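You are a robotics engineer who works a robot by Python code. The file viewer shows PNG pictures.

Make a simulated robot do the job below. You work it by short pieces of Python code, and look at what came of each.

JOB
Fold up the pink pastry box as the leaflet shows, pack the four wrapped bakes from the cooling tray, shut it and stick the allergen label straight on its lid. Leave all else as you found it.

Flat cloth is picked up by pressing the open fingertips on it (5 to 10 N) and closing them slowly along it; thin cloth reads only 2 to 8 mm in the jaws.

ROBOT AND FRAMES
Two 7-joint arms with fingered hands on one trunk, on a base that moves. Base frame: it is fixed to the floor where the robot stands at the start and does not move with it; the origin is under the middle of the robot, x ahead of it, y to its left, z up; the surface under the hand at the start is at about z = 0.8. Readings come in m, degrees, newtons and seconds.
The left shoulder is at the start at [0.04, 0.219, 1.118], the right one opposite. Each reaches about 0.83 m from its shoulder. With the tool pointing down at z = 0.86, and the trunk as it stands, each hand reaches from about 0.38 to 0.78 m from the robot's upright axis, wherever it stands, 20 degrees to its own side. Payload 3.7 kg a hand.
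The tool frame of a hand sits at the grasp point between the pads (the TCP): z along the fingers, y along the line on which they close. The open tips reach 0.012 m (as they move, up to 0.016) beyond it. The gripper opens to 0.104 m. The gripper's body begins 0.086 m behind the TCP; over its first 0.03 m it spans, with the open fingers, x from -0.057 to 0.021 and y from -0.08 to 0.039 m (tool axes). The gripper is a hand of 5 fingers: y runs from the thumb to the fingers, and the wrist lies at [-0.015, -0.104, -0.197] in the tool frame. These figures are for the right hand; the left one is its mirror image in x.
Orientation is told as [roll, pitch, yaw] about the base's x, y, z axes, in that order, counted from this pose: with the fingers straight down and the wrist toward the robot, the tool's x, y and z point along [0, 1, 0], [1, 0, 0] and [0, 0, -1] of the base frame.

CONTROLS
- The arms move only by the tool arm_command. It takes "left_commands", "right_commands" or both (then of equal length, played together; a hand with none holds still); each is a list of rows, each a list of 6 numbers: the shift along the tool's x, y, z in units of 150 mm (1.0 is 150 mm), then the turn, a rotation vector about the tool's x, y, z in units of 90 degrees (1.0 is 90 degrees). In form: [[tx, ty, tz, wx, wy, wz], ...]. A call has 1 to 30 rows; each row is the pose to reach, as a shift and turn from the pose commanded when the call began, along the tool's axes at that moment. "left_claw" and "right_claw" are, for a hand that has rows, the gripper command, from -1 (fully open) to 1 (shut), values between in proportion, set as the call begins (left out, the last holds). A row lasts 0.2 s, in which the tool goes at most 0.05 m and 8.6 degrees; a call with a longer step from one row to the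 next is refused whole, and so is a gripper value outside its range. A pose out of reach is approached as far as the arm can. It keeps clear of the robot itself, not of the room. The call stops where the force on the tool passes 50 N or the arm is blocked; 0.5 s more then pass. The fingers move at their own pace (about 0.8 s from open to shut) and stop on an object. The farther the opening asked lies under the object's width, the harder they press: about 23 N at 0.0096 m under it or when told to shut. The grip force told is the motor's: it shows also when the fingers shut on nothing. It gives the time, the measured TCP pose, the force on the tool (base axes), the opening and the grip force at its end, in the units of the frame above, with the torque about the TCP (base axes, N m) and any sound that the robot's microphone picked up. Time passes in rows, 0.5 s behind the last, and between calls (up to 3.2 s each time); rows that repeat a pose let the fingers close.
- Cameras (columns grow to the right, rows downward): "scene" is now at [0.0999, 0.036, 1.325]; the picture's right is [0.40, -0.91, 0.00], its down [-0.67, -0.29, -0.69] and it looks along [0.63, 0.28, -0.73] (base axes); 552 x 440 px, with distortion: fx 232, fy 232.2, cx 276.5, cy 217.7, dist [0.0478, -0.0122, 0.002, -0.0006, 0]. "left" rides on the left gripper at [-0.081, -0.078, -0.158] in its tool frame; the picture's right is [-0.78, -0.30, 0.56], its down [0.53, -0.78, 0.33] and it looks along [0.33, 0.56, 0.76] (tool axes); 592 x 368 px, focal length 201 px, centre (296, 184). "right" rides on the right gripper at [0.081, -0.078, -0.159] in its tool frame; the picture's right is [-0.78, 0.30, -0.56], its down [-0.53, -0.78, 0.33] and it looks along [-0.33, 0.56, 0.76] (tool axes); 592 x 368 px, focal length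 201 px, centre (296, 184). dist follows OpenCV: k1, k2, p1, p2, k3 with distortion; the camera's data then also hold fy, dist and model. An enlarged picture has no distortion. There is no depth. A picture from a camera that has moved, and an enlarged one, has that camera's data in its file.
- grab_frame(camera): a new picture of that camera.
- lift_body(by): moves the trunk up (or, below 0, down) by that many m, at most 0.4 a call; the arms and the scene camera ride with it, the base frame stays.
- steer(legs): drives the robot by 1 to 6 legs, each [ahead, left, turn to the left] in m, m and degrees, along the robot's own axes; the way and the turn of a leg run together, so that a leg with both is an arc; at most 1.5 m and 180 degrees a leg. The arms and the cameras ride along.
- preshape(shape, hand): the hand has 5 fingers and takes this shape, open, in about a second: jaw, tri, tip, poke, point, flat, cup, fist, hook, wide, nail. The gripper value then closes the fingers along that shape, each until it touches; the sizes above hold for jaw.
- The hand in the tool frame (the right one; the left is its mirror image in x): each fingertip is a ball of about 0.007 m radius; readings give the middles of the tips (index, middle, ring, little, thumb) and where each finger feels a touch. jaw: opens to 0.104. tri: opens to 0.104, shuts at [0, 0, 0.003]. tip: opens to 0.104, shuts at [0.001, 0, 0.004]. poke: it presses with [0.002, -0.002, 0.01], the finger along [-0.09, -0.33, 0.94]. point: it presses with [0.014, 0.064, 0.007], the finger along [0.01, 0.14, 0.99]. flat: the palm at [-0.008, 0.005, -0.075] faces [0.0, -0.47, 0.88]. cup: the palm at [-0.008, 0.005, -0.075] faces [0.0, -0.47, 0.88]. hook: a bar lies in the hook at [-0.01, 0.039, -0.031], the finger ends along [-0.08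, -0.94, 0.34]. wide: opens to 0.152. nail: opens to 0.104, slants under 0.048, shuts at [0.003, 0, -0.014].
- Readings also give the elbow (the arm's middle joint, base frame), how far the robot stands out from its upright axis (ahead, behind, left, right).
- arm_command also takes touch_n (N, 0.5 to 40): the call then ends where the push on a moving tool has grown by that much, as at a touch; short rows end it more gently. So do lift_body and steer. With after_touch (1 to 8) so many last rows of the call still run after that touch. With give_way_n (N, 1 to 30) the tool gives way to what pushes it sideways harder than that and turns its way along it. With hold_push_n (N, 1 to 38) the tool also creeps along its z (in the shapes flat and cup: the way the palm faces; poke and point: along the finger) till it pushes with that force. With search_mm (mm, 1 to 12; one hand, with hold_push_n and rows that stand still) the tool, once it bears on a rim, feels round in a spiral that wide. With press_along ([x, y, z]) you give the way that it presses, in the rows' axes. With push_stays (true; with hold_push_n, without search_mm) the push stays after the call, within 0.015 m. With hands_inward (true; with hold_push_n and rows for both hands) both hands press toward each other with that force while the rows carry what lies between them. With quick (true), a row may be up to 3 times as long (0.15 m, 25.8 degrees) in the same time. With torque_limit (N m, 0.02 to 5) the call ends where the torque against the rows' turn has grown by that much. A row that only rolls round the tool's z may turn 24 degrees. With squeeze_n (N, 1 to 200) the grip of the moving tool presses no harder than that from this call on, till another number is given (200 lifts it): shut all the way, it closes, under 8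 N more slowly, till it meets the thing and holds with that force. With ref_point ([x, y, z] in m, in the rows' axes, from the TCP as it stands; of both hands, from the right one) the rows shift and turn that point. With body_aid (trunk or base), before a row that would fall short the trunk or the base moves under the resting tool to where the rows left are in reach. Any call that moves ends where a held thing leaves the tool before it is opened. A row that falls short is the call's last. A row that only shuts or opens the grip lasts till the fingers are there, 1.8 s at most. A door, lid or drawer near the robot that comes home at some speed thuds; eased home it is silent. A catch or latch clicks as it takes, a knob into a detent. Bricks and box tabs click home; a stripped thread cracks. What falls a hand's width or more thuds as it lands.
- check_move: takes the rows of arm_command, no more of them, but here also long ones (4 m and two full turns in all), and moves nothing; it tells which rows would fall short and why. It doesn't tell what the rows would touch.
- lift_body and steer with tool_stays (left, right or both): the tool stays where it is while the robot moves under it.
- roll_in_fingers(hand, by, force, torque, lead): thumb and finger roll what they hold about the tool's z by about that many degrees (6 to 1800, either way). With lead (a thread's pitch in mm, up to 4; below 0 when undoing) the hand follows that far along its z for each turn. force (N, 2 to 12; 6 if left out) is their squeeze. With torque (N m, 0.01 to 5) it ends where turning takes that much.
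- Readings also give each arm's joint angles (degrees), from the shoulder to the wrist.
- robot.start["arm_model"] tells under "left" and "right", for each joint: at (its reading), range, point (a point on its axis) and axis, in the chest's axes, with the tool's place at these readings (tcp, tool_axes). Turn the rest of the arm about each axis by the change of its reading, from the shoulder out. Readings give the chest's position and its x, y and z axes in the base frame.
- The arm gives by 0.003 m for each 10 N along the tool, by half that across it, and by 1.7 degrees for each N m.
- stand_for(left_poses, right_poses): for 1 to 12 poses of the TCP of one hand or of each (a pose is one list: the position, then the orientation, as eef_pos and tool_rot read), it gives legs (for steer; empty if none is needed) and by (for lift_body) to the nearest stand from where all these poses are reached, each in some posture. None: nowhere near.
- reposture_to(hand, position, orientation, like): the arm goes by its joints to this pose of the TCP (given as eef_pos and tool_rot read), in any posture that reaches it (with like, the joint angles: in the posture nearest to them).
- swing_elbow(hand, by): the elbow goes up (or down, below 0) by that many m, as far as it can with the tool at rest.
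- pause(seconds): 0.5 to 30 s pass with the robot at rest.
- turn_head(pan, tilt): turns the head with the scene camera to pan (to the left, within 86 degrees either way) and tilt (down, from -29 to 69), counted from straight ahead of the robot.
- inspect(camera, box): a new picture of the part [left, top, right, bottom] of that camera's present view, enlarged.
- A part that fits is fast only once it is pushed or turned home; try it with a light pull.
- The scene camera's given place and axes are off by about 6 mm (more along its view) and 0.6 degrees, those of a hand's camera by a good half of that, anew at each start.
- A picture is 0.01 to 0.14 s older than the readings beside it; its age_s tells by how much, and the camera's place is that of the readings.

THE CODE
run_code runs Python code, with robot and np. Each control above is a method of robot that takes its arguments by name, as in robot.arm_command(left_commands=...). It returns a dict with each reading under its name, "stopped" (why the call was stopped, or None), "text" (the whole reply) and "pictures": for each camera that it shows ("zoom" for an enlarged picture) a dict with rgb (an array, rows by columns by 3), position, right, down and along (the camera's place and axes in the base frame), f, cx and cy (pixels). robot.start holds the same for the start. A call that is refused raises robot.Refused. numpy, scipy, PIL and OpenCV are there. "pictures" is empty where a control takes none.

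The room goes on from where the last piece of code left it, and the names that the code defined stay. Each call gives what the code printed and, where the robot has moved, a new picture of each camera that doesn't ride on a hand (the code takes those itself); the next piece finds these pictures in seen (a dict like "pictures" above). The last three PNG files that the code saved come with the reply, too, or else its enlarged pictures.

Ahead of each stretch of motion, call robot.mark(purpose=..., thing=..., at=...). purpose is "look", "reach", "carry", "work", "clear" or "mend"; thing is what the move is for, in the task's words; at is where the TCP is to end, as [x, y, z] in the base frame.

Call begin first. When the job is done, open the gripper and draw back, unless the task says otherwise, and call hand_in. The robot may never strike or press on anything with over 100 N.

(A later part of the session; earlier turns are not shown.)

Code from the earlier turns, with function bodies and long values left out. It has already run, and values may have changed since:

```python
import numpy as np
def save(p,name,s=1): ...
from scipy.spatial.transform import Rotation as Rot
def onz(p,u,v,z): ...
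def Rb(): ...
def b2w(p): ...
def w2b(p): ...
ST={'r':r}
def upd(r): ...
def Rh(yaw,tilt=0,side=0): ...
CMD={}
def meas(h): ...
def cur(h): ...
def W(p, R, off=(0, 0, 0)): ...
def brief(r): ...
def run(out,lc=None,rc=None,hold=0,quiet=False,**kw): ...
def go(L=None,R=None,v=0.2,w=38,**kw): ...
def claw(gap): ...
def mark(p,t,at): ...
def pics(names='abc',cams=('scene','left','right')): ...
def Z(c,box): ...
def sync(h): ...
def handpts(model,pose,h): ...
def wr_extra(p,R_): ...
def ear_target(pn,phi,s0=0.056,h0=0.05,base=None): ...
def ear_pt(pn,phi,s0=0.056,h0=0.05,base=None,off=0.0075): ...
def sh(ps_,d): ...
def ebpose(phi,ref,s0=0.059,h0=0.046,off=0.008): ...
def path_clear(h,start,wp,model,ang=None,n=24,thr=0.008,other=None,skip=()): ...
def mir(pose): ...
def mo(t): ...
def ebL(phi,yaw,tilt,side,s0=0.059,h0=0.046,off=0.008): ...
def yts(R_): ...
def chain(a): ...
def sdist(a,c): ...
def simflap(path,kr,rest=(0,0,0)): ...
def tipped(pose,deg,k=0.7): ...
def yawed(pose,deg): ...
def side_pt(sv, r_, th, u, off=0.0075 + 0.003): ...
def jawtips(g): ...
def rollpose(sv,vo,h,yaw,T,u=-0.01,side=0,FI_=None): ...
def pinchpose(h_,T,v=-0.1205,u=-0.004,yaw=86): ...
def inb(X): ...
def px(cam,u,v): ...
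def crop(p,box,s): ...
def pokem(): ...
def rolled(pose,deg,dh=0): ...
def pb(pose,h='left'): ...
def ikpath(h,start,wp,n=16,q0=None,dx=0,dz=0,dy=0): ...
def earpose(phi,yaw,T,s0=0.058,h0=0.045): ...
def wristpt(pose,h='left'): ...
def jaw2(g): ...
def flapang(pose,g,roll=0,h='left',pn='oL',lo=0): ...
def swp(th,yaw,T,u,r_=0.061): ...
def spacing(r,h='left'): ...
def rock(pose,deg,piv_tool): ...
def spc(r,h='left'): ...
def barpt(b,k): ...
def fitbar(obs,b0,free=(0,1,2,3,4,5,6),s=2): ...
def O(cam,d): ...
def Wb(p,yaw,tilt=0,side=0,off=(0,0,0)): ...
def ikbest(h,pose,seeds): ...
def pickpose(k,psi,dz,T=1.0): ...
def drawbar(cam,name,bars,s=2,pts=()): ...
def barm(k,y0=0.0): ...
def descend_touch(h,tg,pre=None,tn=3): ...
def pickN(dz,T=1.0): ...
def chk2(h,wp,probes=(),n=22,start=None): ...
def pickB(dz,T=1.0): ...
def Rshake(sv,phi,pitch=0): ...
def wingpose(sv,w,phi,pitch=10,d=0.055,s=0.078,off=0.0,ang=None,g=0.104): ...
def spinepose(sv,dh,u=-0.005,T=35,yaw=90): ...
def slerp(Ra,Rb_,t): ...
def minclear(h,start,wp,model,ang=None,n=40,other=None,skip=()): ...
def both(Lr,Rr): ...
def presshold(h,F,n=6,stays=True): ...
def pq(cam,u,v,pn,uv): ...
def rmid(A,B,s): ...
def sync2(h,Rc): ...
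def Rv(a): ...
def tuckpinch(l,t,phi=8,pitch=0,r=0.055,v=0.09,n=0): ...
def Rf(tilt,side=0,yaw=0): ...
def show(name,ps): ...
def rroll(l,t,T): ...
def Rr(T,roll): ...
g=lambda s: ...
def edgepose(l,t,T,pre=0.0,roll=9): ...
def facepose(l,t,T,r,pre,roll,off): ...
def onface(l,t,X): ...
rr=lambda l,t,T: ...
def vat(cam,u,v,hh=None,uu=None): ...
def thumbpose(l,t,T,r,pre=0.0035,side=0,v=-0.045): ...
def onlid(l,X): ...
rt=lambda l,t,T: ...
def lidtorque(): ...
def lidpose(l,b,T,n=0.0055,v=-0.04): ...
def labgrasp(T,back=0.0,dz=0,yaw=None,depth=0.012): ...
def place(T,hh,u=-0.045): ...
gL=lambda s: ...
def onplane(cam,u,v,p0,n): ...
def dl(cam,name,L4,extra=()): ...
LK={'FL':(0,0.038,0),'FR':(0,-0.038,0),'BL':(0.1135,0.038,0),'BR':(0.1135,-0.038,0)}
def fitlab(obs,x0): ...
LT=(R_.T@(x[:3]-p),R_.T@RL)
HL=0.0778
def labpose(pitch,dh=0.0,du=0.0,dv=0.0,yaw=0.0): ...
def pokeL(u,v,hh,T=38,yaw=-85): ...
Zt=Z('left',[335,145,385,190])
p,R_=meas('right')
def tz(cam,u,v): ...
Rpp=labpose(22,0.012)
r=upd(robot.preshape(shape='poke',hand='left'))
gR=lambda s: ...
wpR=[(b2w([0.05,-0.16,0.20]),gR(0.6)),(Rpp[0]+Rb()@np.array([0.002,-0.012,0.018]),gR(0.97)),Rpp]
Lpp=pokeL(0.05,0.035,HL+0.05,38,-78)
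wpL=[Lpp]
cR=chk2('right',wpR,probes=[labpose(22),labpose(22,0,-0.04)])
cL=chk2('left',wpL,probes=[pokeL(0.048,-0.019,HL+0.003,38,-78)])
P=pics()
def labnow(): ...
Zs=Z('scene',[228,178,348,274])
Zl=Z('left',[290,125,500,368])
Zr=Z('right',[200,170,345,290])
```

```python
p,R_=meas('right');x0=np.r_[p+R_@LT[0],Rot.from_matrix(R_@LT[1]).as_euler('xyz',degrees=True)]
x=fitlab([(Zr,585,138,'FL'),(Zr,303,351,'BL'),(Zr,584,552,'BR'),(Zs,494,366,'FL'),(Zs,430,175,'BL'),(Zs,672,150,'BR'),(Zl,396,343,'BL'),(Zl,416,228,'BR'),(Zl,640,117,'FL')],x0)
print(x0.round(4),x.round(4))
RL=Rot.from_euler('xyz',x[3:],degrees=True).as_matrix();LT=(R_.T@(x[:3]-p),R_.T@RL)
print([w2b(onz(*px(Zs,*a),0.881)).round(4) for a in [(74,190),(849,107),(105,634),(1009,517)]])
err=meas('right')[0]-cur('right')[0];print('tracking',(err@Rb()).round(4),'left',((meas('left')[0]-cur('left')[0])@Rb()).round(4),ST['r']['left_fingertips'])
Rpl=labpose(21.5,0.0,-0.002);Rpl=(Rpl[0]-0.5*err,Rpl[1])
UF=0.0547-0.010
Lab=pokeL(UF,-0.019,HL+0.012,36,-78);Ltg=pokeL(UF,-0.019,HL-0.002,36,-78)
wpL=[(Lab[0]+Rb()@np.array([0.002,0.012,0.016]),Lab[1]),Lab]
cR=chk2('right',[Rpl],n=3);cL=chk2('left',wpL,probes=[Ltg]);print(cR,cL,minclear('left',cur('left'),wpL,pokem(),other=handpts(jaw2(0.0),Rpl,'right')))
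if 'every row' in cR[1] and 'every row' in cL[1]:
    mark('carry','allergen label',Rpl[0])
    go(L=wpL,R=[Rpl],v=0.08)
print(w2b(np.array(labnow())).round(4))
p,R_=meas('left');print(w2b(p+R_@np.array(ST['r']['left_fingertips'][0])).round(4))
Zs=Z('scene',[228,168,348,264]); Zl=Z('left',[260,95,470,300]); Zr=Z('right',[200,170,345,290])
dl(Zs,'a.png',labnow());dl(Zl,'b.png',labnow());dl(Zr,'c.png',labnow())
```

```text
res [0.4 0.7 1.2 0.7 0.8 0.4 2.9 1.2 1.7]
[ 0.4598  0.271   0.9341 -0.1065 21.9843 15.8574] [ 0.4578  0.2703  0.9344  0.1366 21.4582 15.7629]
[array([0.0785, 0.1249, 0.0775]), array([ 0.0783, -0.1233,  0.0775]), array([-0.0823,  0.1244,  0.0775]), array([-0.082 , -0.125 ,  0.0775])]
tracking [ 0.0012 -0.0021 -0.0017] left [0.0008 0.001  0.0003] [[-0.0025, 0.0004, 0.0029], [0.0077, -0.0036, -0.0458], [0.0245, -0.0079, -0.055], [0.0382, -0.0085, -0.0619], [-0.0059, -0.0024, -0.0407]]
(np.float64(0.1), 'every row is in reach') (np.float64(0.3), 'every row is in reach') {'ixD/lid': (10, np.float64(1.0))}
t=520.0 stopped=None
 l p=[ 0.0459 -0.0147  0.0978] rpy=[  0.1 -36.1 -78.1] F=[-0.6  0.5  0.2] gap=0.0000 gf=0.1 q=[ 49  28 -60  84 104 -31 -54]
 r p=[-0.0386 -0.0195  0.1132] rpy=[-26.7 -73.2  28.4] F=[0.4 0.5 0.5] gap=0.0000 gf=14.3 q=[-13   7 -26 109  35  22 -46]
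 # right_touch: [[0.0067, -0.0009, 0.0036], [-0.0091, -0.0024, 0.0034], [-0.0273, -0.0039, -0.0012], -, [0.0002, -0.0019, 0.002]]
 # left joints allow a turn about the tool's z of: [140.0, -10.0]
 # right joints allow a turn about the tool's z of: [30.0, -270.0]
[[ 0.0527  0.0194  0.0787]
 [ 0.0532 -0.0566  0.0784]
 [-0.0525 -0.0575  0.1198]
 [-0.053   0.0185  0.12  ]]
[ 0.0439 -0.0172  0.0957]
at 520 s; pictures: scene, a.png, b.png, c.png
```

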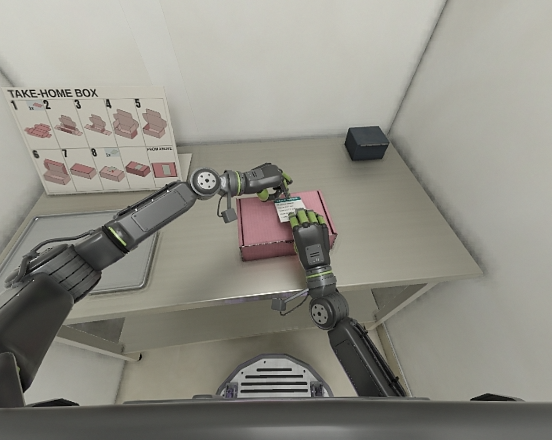

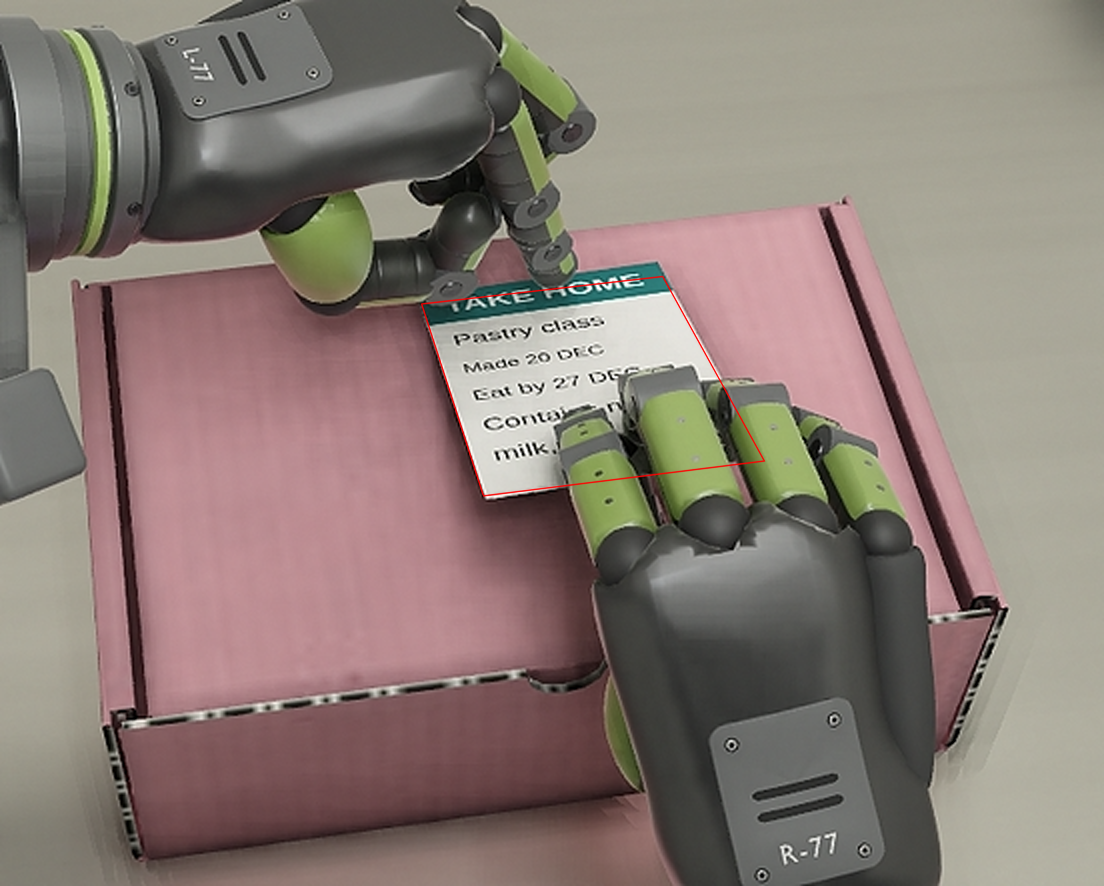

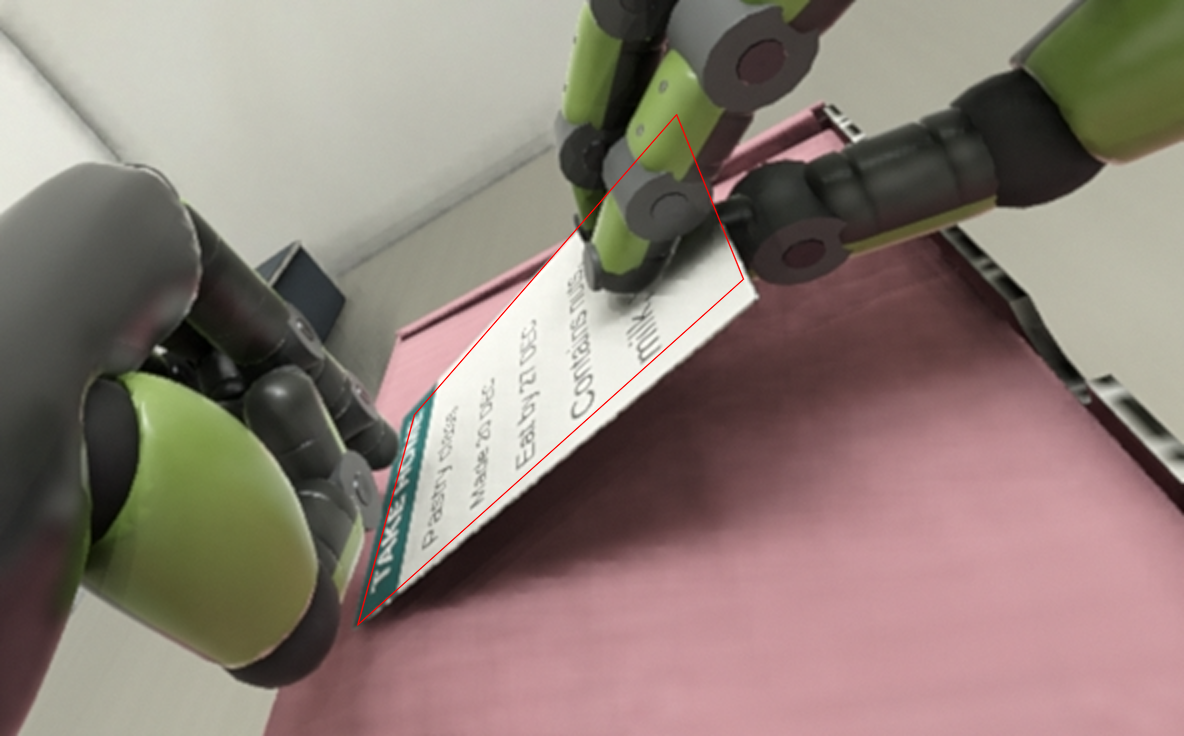

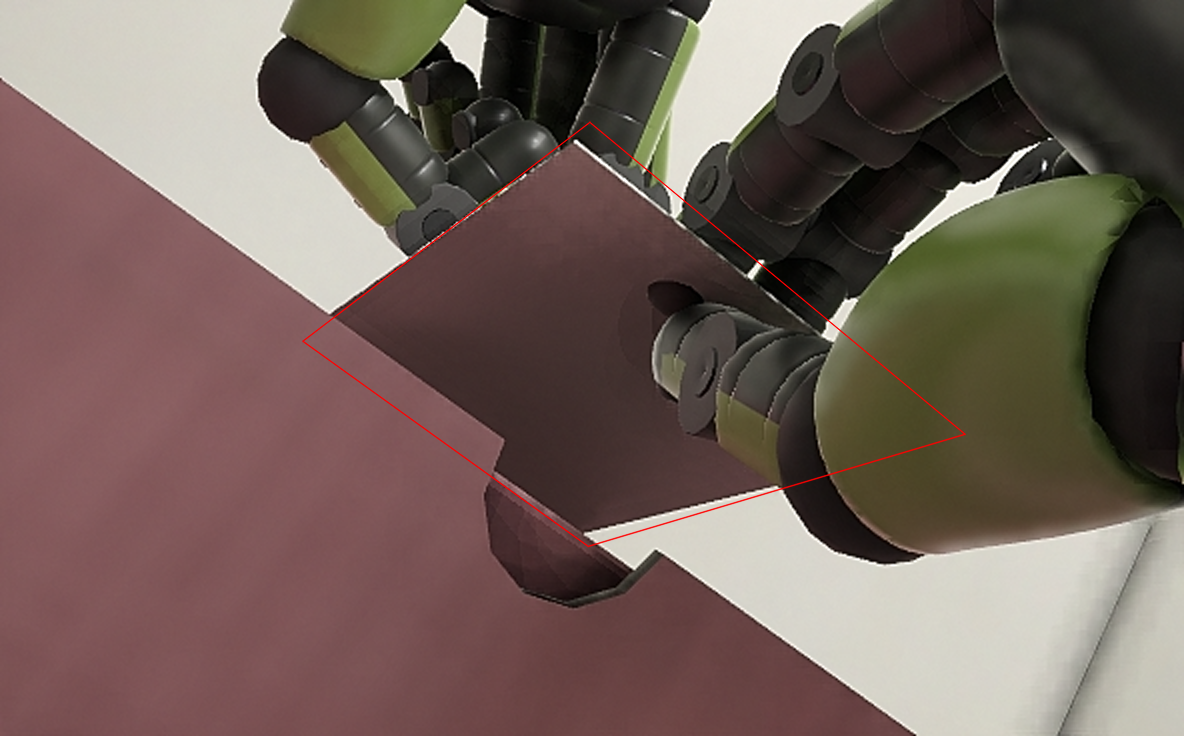

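```python
x=fitlab([(Zr,576,141,'FL'),(Zs,485,499,'FL'),(Zs,660,262,'BR'),(Zl,356,626,'BL'),(Zl,404,412,'BR'),(Zl,758,297,'FL')],x)
RL=Rot.from_euler('xyz',x[3:],degrees=True).as_matrix();print(x.round(4),w2b(np.array([RL@np.array(LK[k])+x[:3] for k in ('BL','BR','FR','FL')])).round(4))
mark('work','allergen label: pin its far edge',Ltg[0])
descend_touch('left',Ltg,tn=2.5)
presshold('left',4,n=2)
p,R_=meas('left');print(w2b(p+R_@np.array(ST['r']['left_fingertips'][0])).round(4))
Zs=Z('scene',[228,168,348,264]); Zl=Z('left',[260,95,470,300]); Zr=Z('right',[200,170,345,290])
save(Zs,'a.png',2);save(Zl,'b.png',2);save(Zr,'c.png',2)
```

```text
res [0.2 0.9 0.6 0.3 0.3 0.4]
[ 0.4545  0.2712  0.9214 -2.209  19.7072 16.0805] [[ 0.0535  0.0195  0.0783]
 [ 0.0553 -0.0564  0.081 ]
 [-0.0516 -0.0575  0.1193]
 [-0.0533  0.0184  0.1165]]
t=521.3 stopped=stopped in row 2 (left hand): the force on the tool changed by as much as was asked; the commanded pose now lies on the row's line, as far along as the tool got
 l p=[ 0.0475 -0.0159  0.0898] rpy=[  0.3 -36.3 -78. ] F=[-0.   1.9  2.8] gap=0.0000 gf=0.1 q=[ 48  28 -59  83 105 -31 -56]
 r p=[-0.0389 -0.0205  0.1129] rpy=[-26.6 -73.2  27.9] F=[-1.7 -0.8  0.1] gap=0.0000 gf=14.8 q=[-13   7 -26 109  35  22 -46]
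 # left_touch: [[-0.0038, -0.0014, 0.007], -, -, -, -]
 # right_touch: [[0.0116, -0.0021, 0.003], [-0.0098, -0.0049, 0.0016], [-0.0272, -0.0057, -0.0021], -, [0.0019, -0.0046, 0.0026]]
 # left joints allow a turn about the tool's z of: [140.0, -10.0]
 # stopped in row 2 (left hand): the force on the tool changed by as much as was asked; the commanded pose now lies on the row's line, as far along as the tool got
meas [0.5499 0.3014 0.8933] cmd [0.5487 0.3025 0.8932]
t=522.2 stopped=None
 l p=[ 0.0474 -0.0146  0.0876] rpy=[  0.2 -36.3 -78.1] F=[0.4 1.  2.9] gap=0.0000 gf=0.0 q=[ 48  28 -59  83 105 -31 -56]
 r p=[-0.0386 -0.0201  0.1128] rpy=[-26.8 -73.1  28.3] F=[-0.5 -1.3  0.3] gap=0.0000 gf=14.7 q=[-13   7 -26 109  35  22 -46]
 # left_mean force: [0.13, 0.06, 1.97]
 # left_still pressing with: 4
 # left_touch: [[-0.0038, -0.0022, 0.0073], -, -, -, -]
 # right_mean force: [-0.61, -0.03, -0.42]
 # right_touch: [[0.0071, -0.0009, 0.0023], [-0.01, -0.0028, 0.0023], [-0.026, -0.0049, -0.0025], -, [-0.0003, -0.0024, 0.0018]]
 # left joints allow a turn about the tool's z of: [140.0, -10.0]
[ 0.0462 -0.0174  0.0857]
at 522 s; pictures: scene, a.png, b.png, c.png
```

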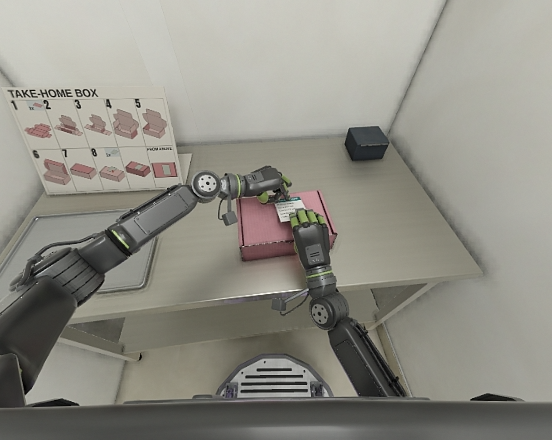

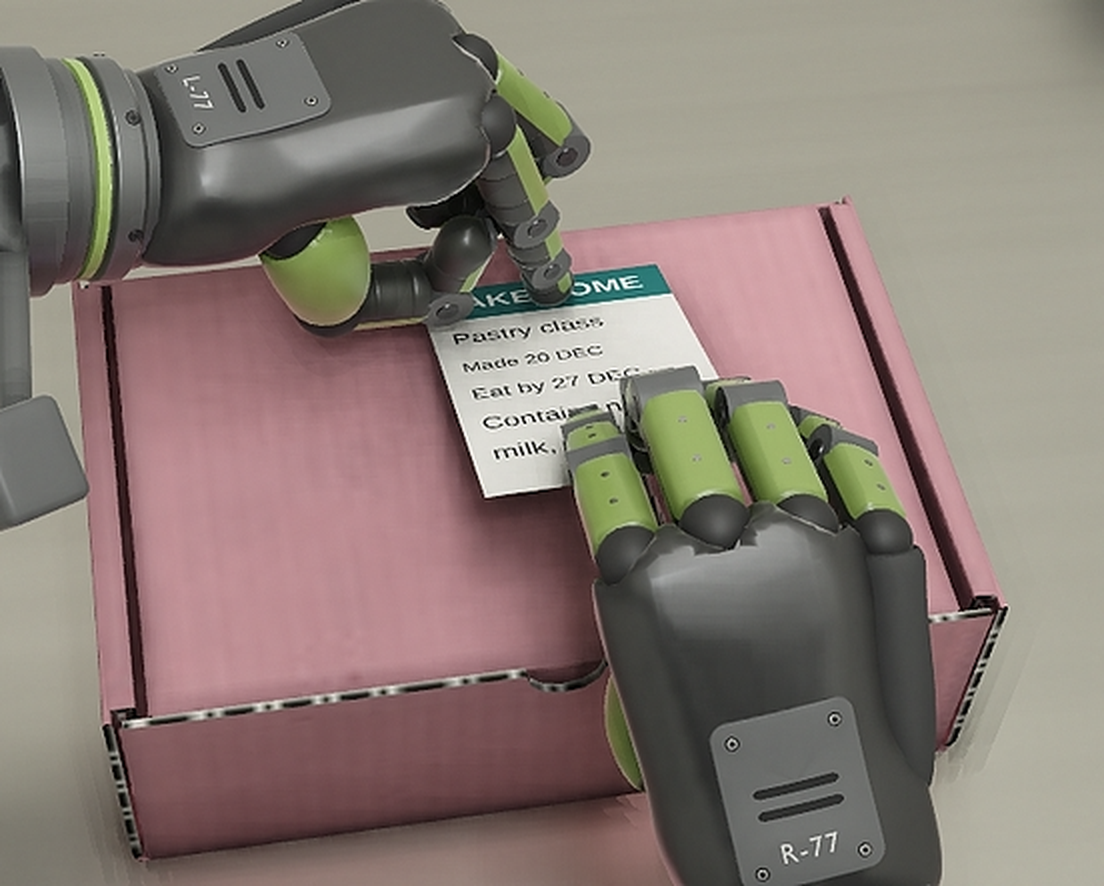

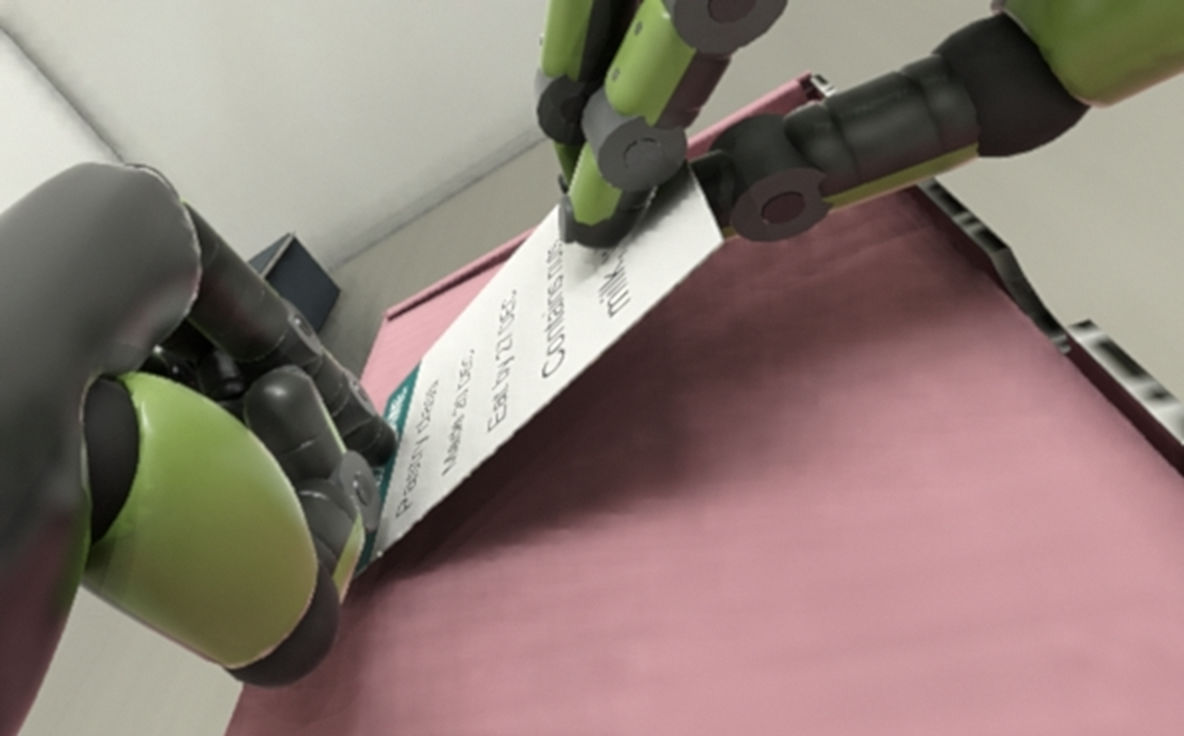

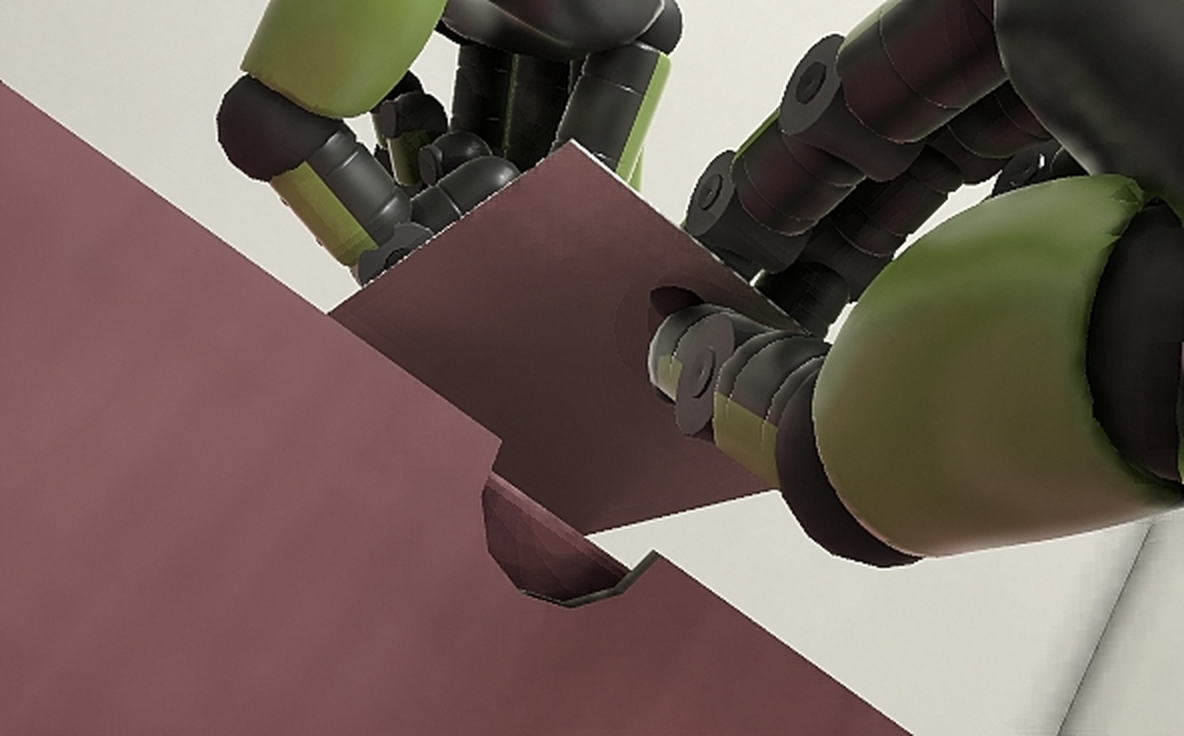

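```python
p,R_=cur('right')
Ro=(p+np.array([0,0,0.002]),R_);Rw=(p+Rb()@np.array([-0.05,0,0.004]),R_)
c=chk2('right',[Ro,Rw],n=6);print(c)
if 'every row' in c[1]:
    mark('clear','allergen label',Rw[0])
    rows=[Ro,Ro]+[(Ro[0]+(Rw[0]-Ro[0])*s,R_) for s in (0.08,0.25,0.5,0.75,0.93,1.0)]
    run({'right':rows},rc=claw(0.014))
Zs=Z('scene',[228,168,348,264]); Zl=Z('left',[260,95,470,300]); P=pics()
save(Zs,'a.png',2);save(Zl,'b.png',2);save(P['r'],'c.png',2)
```

```text
(np.float64(0.3), 'every row is in reach')
t=524.3 stopped=None
 l p=[ 0.0477 -0.013   0.0852] rpy=[  0.2 -36.3 -78.1] F=[-0.9  0.   2.9] gap=0.0000 gf=0.0 q=[ 47  28 -59  82 105 -31 -57]
 r p=[-0.0883 -0.0205  0.1151] rpy=[-26.7 -73.1  28.3] F=[0.3 0.  0.5] gap=0.0143 gf=0.0 q=[-22  10 -27 116  33  24 -46]
 # left_still pressing with: 4
 # left_touch: [[-0.0024, -0.0037, 0.0072], -, -, -, -]
 # right joints allow a turn about the tool's z of: [30.0, -260.0]
at 524 s; pictures: scene, a.png, b.png, c.png
```

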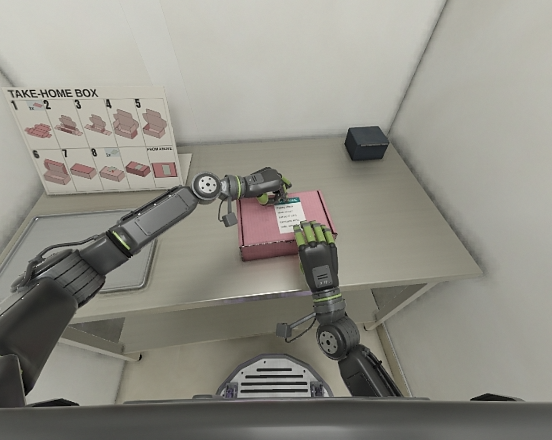

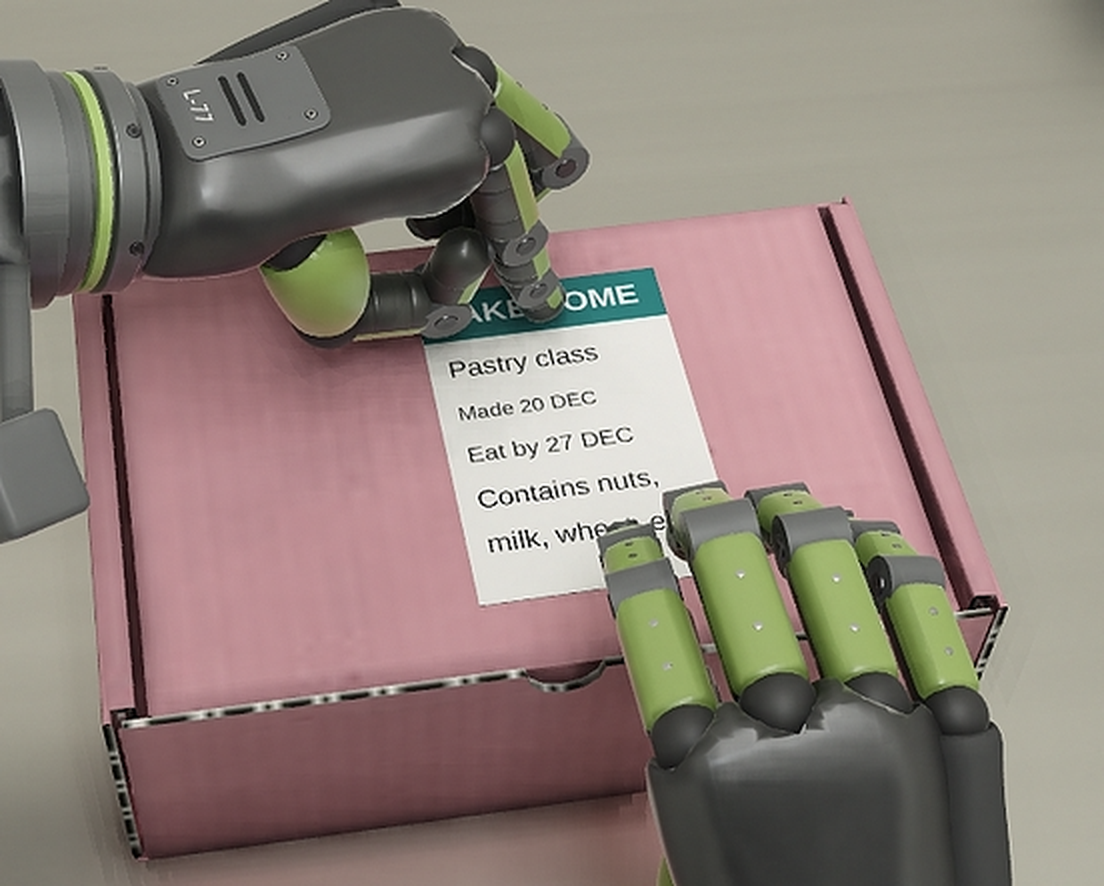

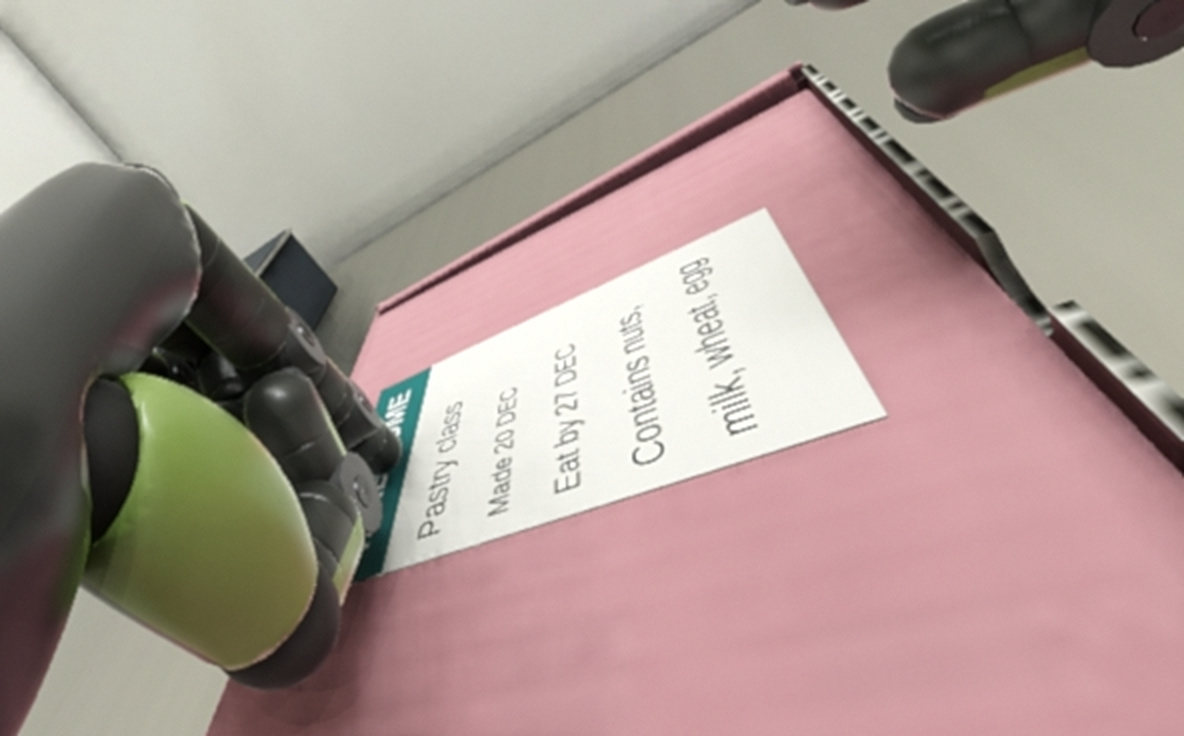

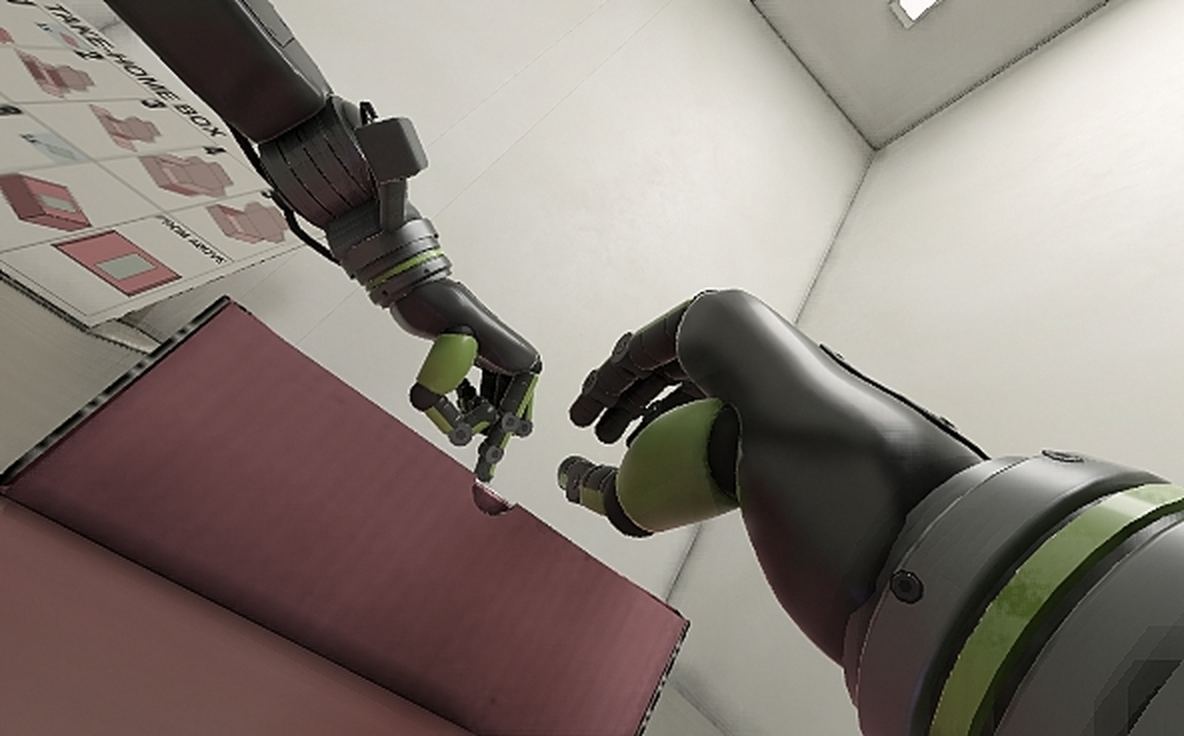

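```python
print('BR',vat(Zs,652,268,hh=0.0785),'FL',vat(Zs,479,605,hh=0.0785),'left edge',vat(Zs,424,345,hh=0.0785),'right edge',vat(Zs,716,478,hh=0.0785))
print('FL l',vat(Zl,887,415,hh=0.0785),'FR l',vat(Zl,766,208,hh=0.0785),'BR l',vat(Zl,383,390,hh=0.0785))
Zbefore=Zl
mark('work','allergen label: press it on',meas('left')[0])
presshold('left',9,n=4,stays=False)
sync2('left',Lab[1]);print(pb(cur('left')),pb(meas('left')))
Zl=Z('left',[260,95,470,300]);save(Zl,'a.png',2)
VL=-0.018
Lc=pokeL(-0.002,VL,HL+0.002,31,-78)
wpL=[(meas('left')[0]+[0,0,0.006],Lab[1]),pokeL(0.02,VL,HL+0.016,33,-78),Lc]
Rrest=W([-0.06,-0.24,0.20],Rh(10,62))
wpR=[(b2w([-0.10,-0.07,0.15]),rmid(cur('right')[1],Rrest[1],0.3)),Rrest]
print(chk2('left',wpL),chk2('right',wpR),minclear('right',cur('right'),wpR,jaw2(0.02)),minclear('right',cur('right'),wpR,jaw2(0.104)))
```

```text
BR [ 0.0568 -0.0542  0.0785] FL [-0.0599  0.0198  0.0785] left edge [0.036  0.0209 0.0785] right edge [-0.0266 -0.0552  0.0785]
FL l [-0.0608  0.0245  0.0785] FR l [-0.0594 -0.0477  0.0785] BR l [ 0.0522 -0.0507  0.0785]
t=525.6 stopped=None
 l p=[ 0.0478 -0.0125  0.0821] rpy=[  0.2 -36.5 -78.1] F=[-1.9  3.2  6.7] gap=0.0000 gf=0.1 q=[ 47  27 -58  82 106 -32 -58]
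 r p=[-0.0903 -0.0196  0.1152] rpy=[-26.9 -73.2  28.5] F=[0.  0.1 1.1] gap=0.0143 gf=0.1 q=[-22  10 -27 116  33  24 -46]
 # left_mean force: [-1.59, 1.27, 6.22]
 # left_touch: [[-0.0027, 0.0015, 0.0089], -, -, -, -]
 # right_mean force: [0.25, 0.15, 0.02]
 # left joints allow a turn about the tool's z of: [140.0, -10.0]
kabsch [-80.4  36.9   2. ] assumed [-78.  36.  -0.]
(array([ 0.0471, -0.0143,  0.0782]), array([-78.,  36.,  -0.])) (array([ 0.0478, -0.0125,  0.0821]), array([-78.1,  36.5,   0.2]))
(np.float64(0.3), 'every row is in reach') (np.float64(1.2), 'every row is in reach') {} {'thD/F': (6, np.float64(0.0))}
at 526 s; pictures: scene, a.png
```

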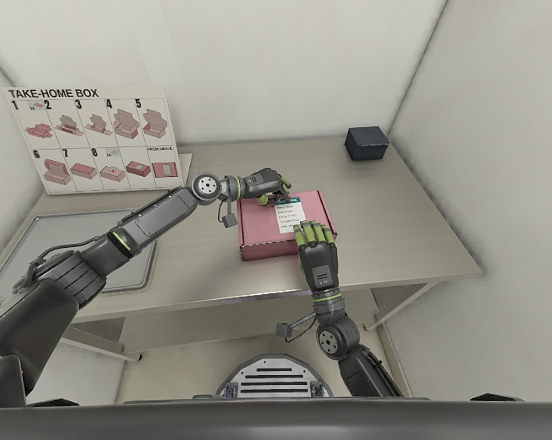

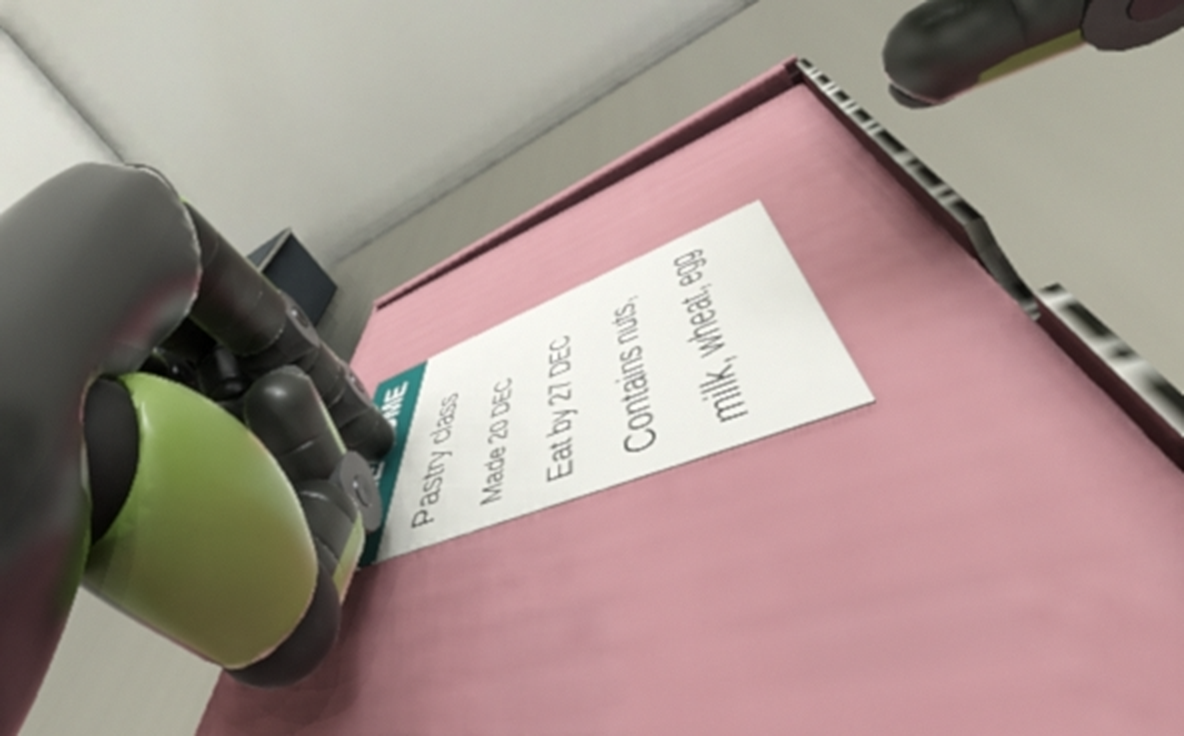

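```python
Lc=pokeL(-0.002,VL,HL+0.002,31,-78)
p0=cur('left')[0];up=np.array([p0[0],p0[1],meas('left')[0][2]+0.010])
wpL=[(up,Lab[1]),pokeL(0.02,VL,HL+0.017,33,-78),Lc]
mark('work','allergen label: press it on',Lc[0])
go(L=wpL,R=wpR,v=0.14,quiet=True)
presshold('left',13,n=7,stays=False)
Zl=Z('left',[260,95,470,300]);save(Zl,'a.png',2)
sync2('left',Lc[1])
Ln=pokeL(-0.045,VL,HL+0.002,31,-78)
p0=cur('left')[0];up=np.array([p0[0],p0[1],meas('left')[0][2]+0.012])
wpL=[(up,Lc[1]),pokeL(-0.025,VL,HL+0.017,31,-78),Ln]
c=chk2('left',wpL);print(c)
Zs=Z('scene',[228,168,348,264]);save(Zs,'b.png',2)
```

```text
t=530.2 stopped=None
 l p=[-0.0012 -0.0141  0.0822] rpy=[  0.1 -31.7 -77.9] F=[-2.1  1.6 12.5] gap=0.0000 gf=0.1 q=[ 51  33 -69  94  90 -25 -35]
 r p=[-0.0631 -0.2414  0.1981] rpy=[ -0.2 -62.1  10.4] F=[-0.2 -0.   0.2] gap=0.0143 gf=0.1 q=[-20  42   9 126  64  -3 -21]
 # left_mean force: [-1.86, 0.99, 8.32]
 # left_touch: [[-0.0028, 0.0015, 0.0089], -, -, -, -]
 # right_mean force: [-0.17, 0.03, -0.19]
 # left joints allow a turn about the tool's z of: [160.0, 0.0]
kabsch [-81.9  33.1   3. ] assumed [-78.  31.  -0.]
(np.float64(0.4), 'every row is in reach')
at 530 s; pictures: scene, a.png, b.png
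```

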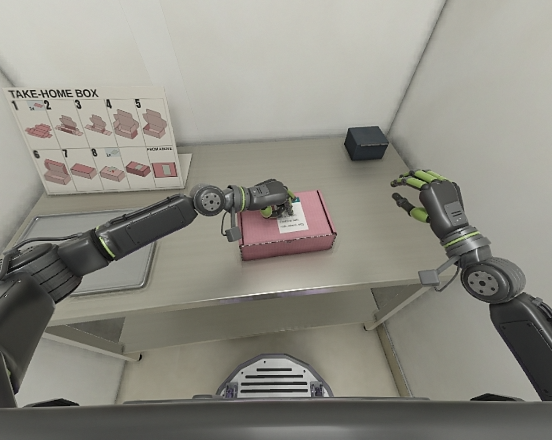

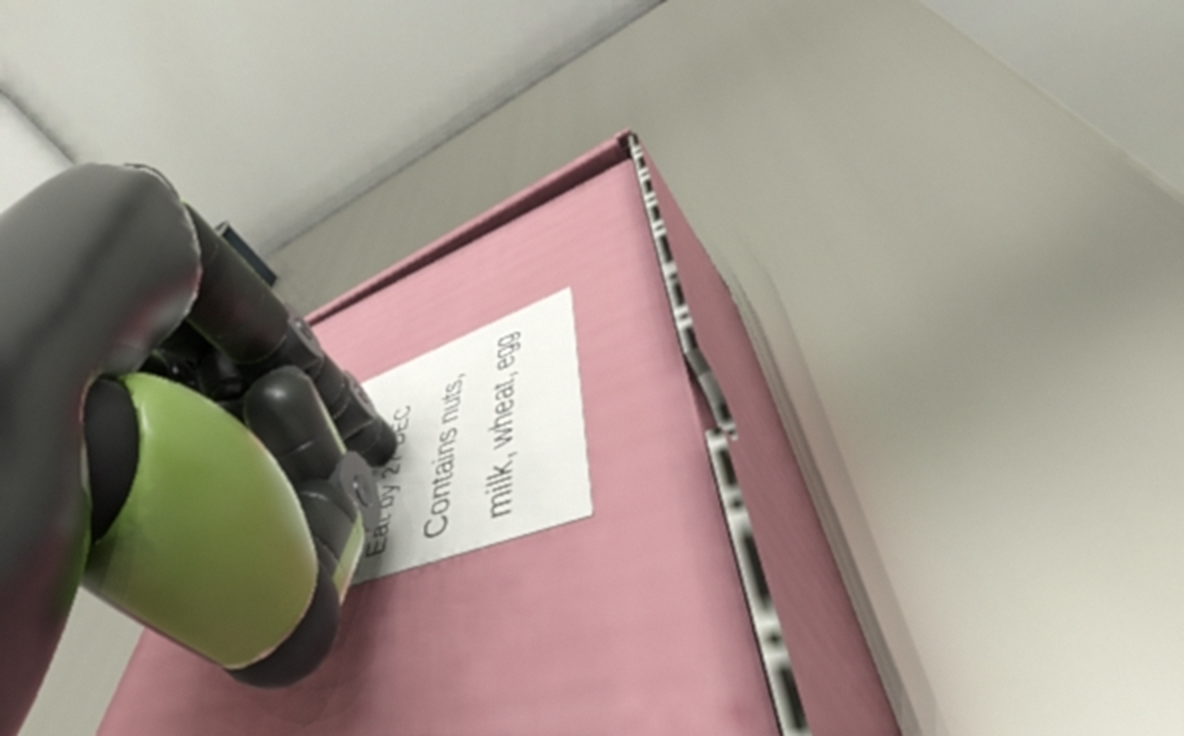

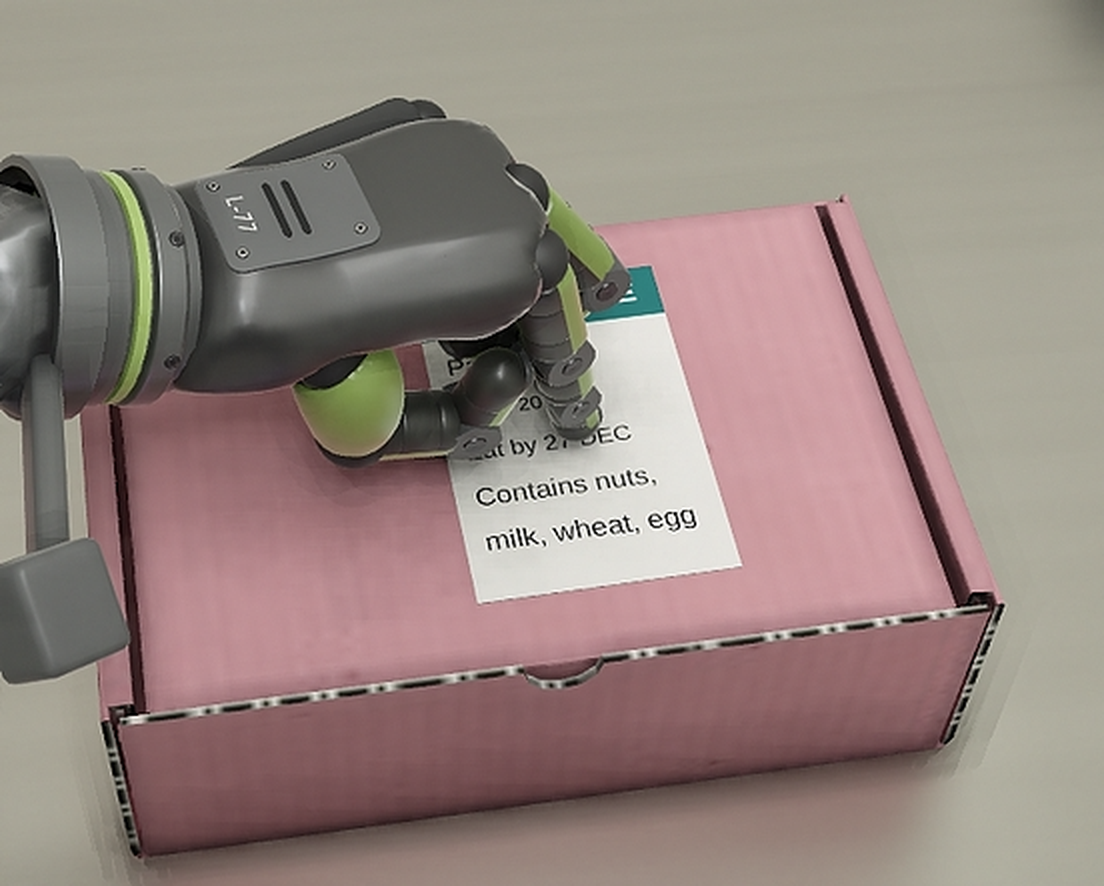

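```python
if 'every row' in c[1]:
    mark('work','allergen label: press it on',Ln[0])
    go(L=wpL,v=0.12,quiet=True)
    presshold('left',13,n=7,stays=False)
    sync2('left',Ln[1])
Zl=Z('left',[260,95,470,300]);save(Zl,'a.png',2)
Zs=Z('scene',[228,168,348,264]);save(Zs,'b.png',2)
```

```text
t=533.3 stopped=None
 l p=[-0.0453 -0.013   0.0802] rpy=[  0.1 -31.8 -77.8] F=[ 0.3  2.4 13.2] gap=0.0000 gf=0.1 q=[ 49  36 -72 104  74 -22 -18]
 r p=[-0.0632 -0.2397  0.1977] rpy=[ -0.3 -62.   10.6] F=[-0.5  0.4  0.3] gap=0.0143 gf=0.0 q=[-20  42   9 126  64  -3 -21]
 # left_mean force: [-0.98, 1.84, 9.3]
 # left_touch: [[-0.0041, 0.0047, 0.0099], -, -, -, -]
 # right_mean force: [-0.12, -0.13, -0.01]
 # left joints allow a turn about the tool's z of: [0.0, 0.0]
kabsch [-78.3  30.4  -0.1] assumed [-78.  31.  -0.]
at 533 s; pictures: scene, a.png, b.png
```

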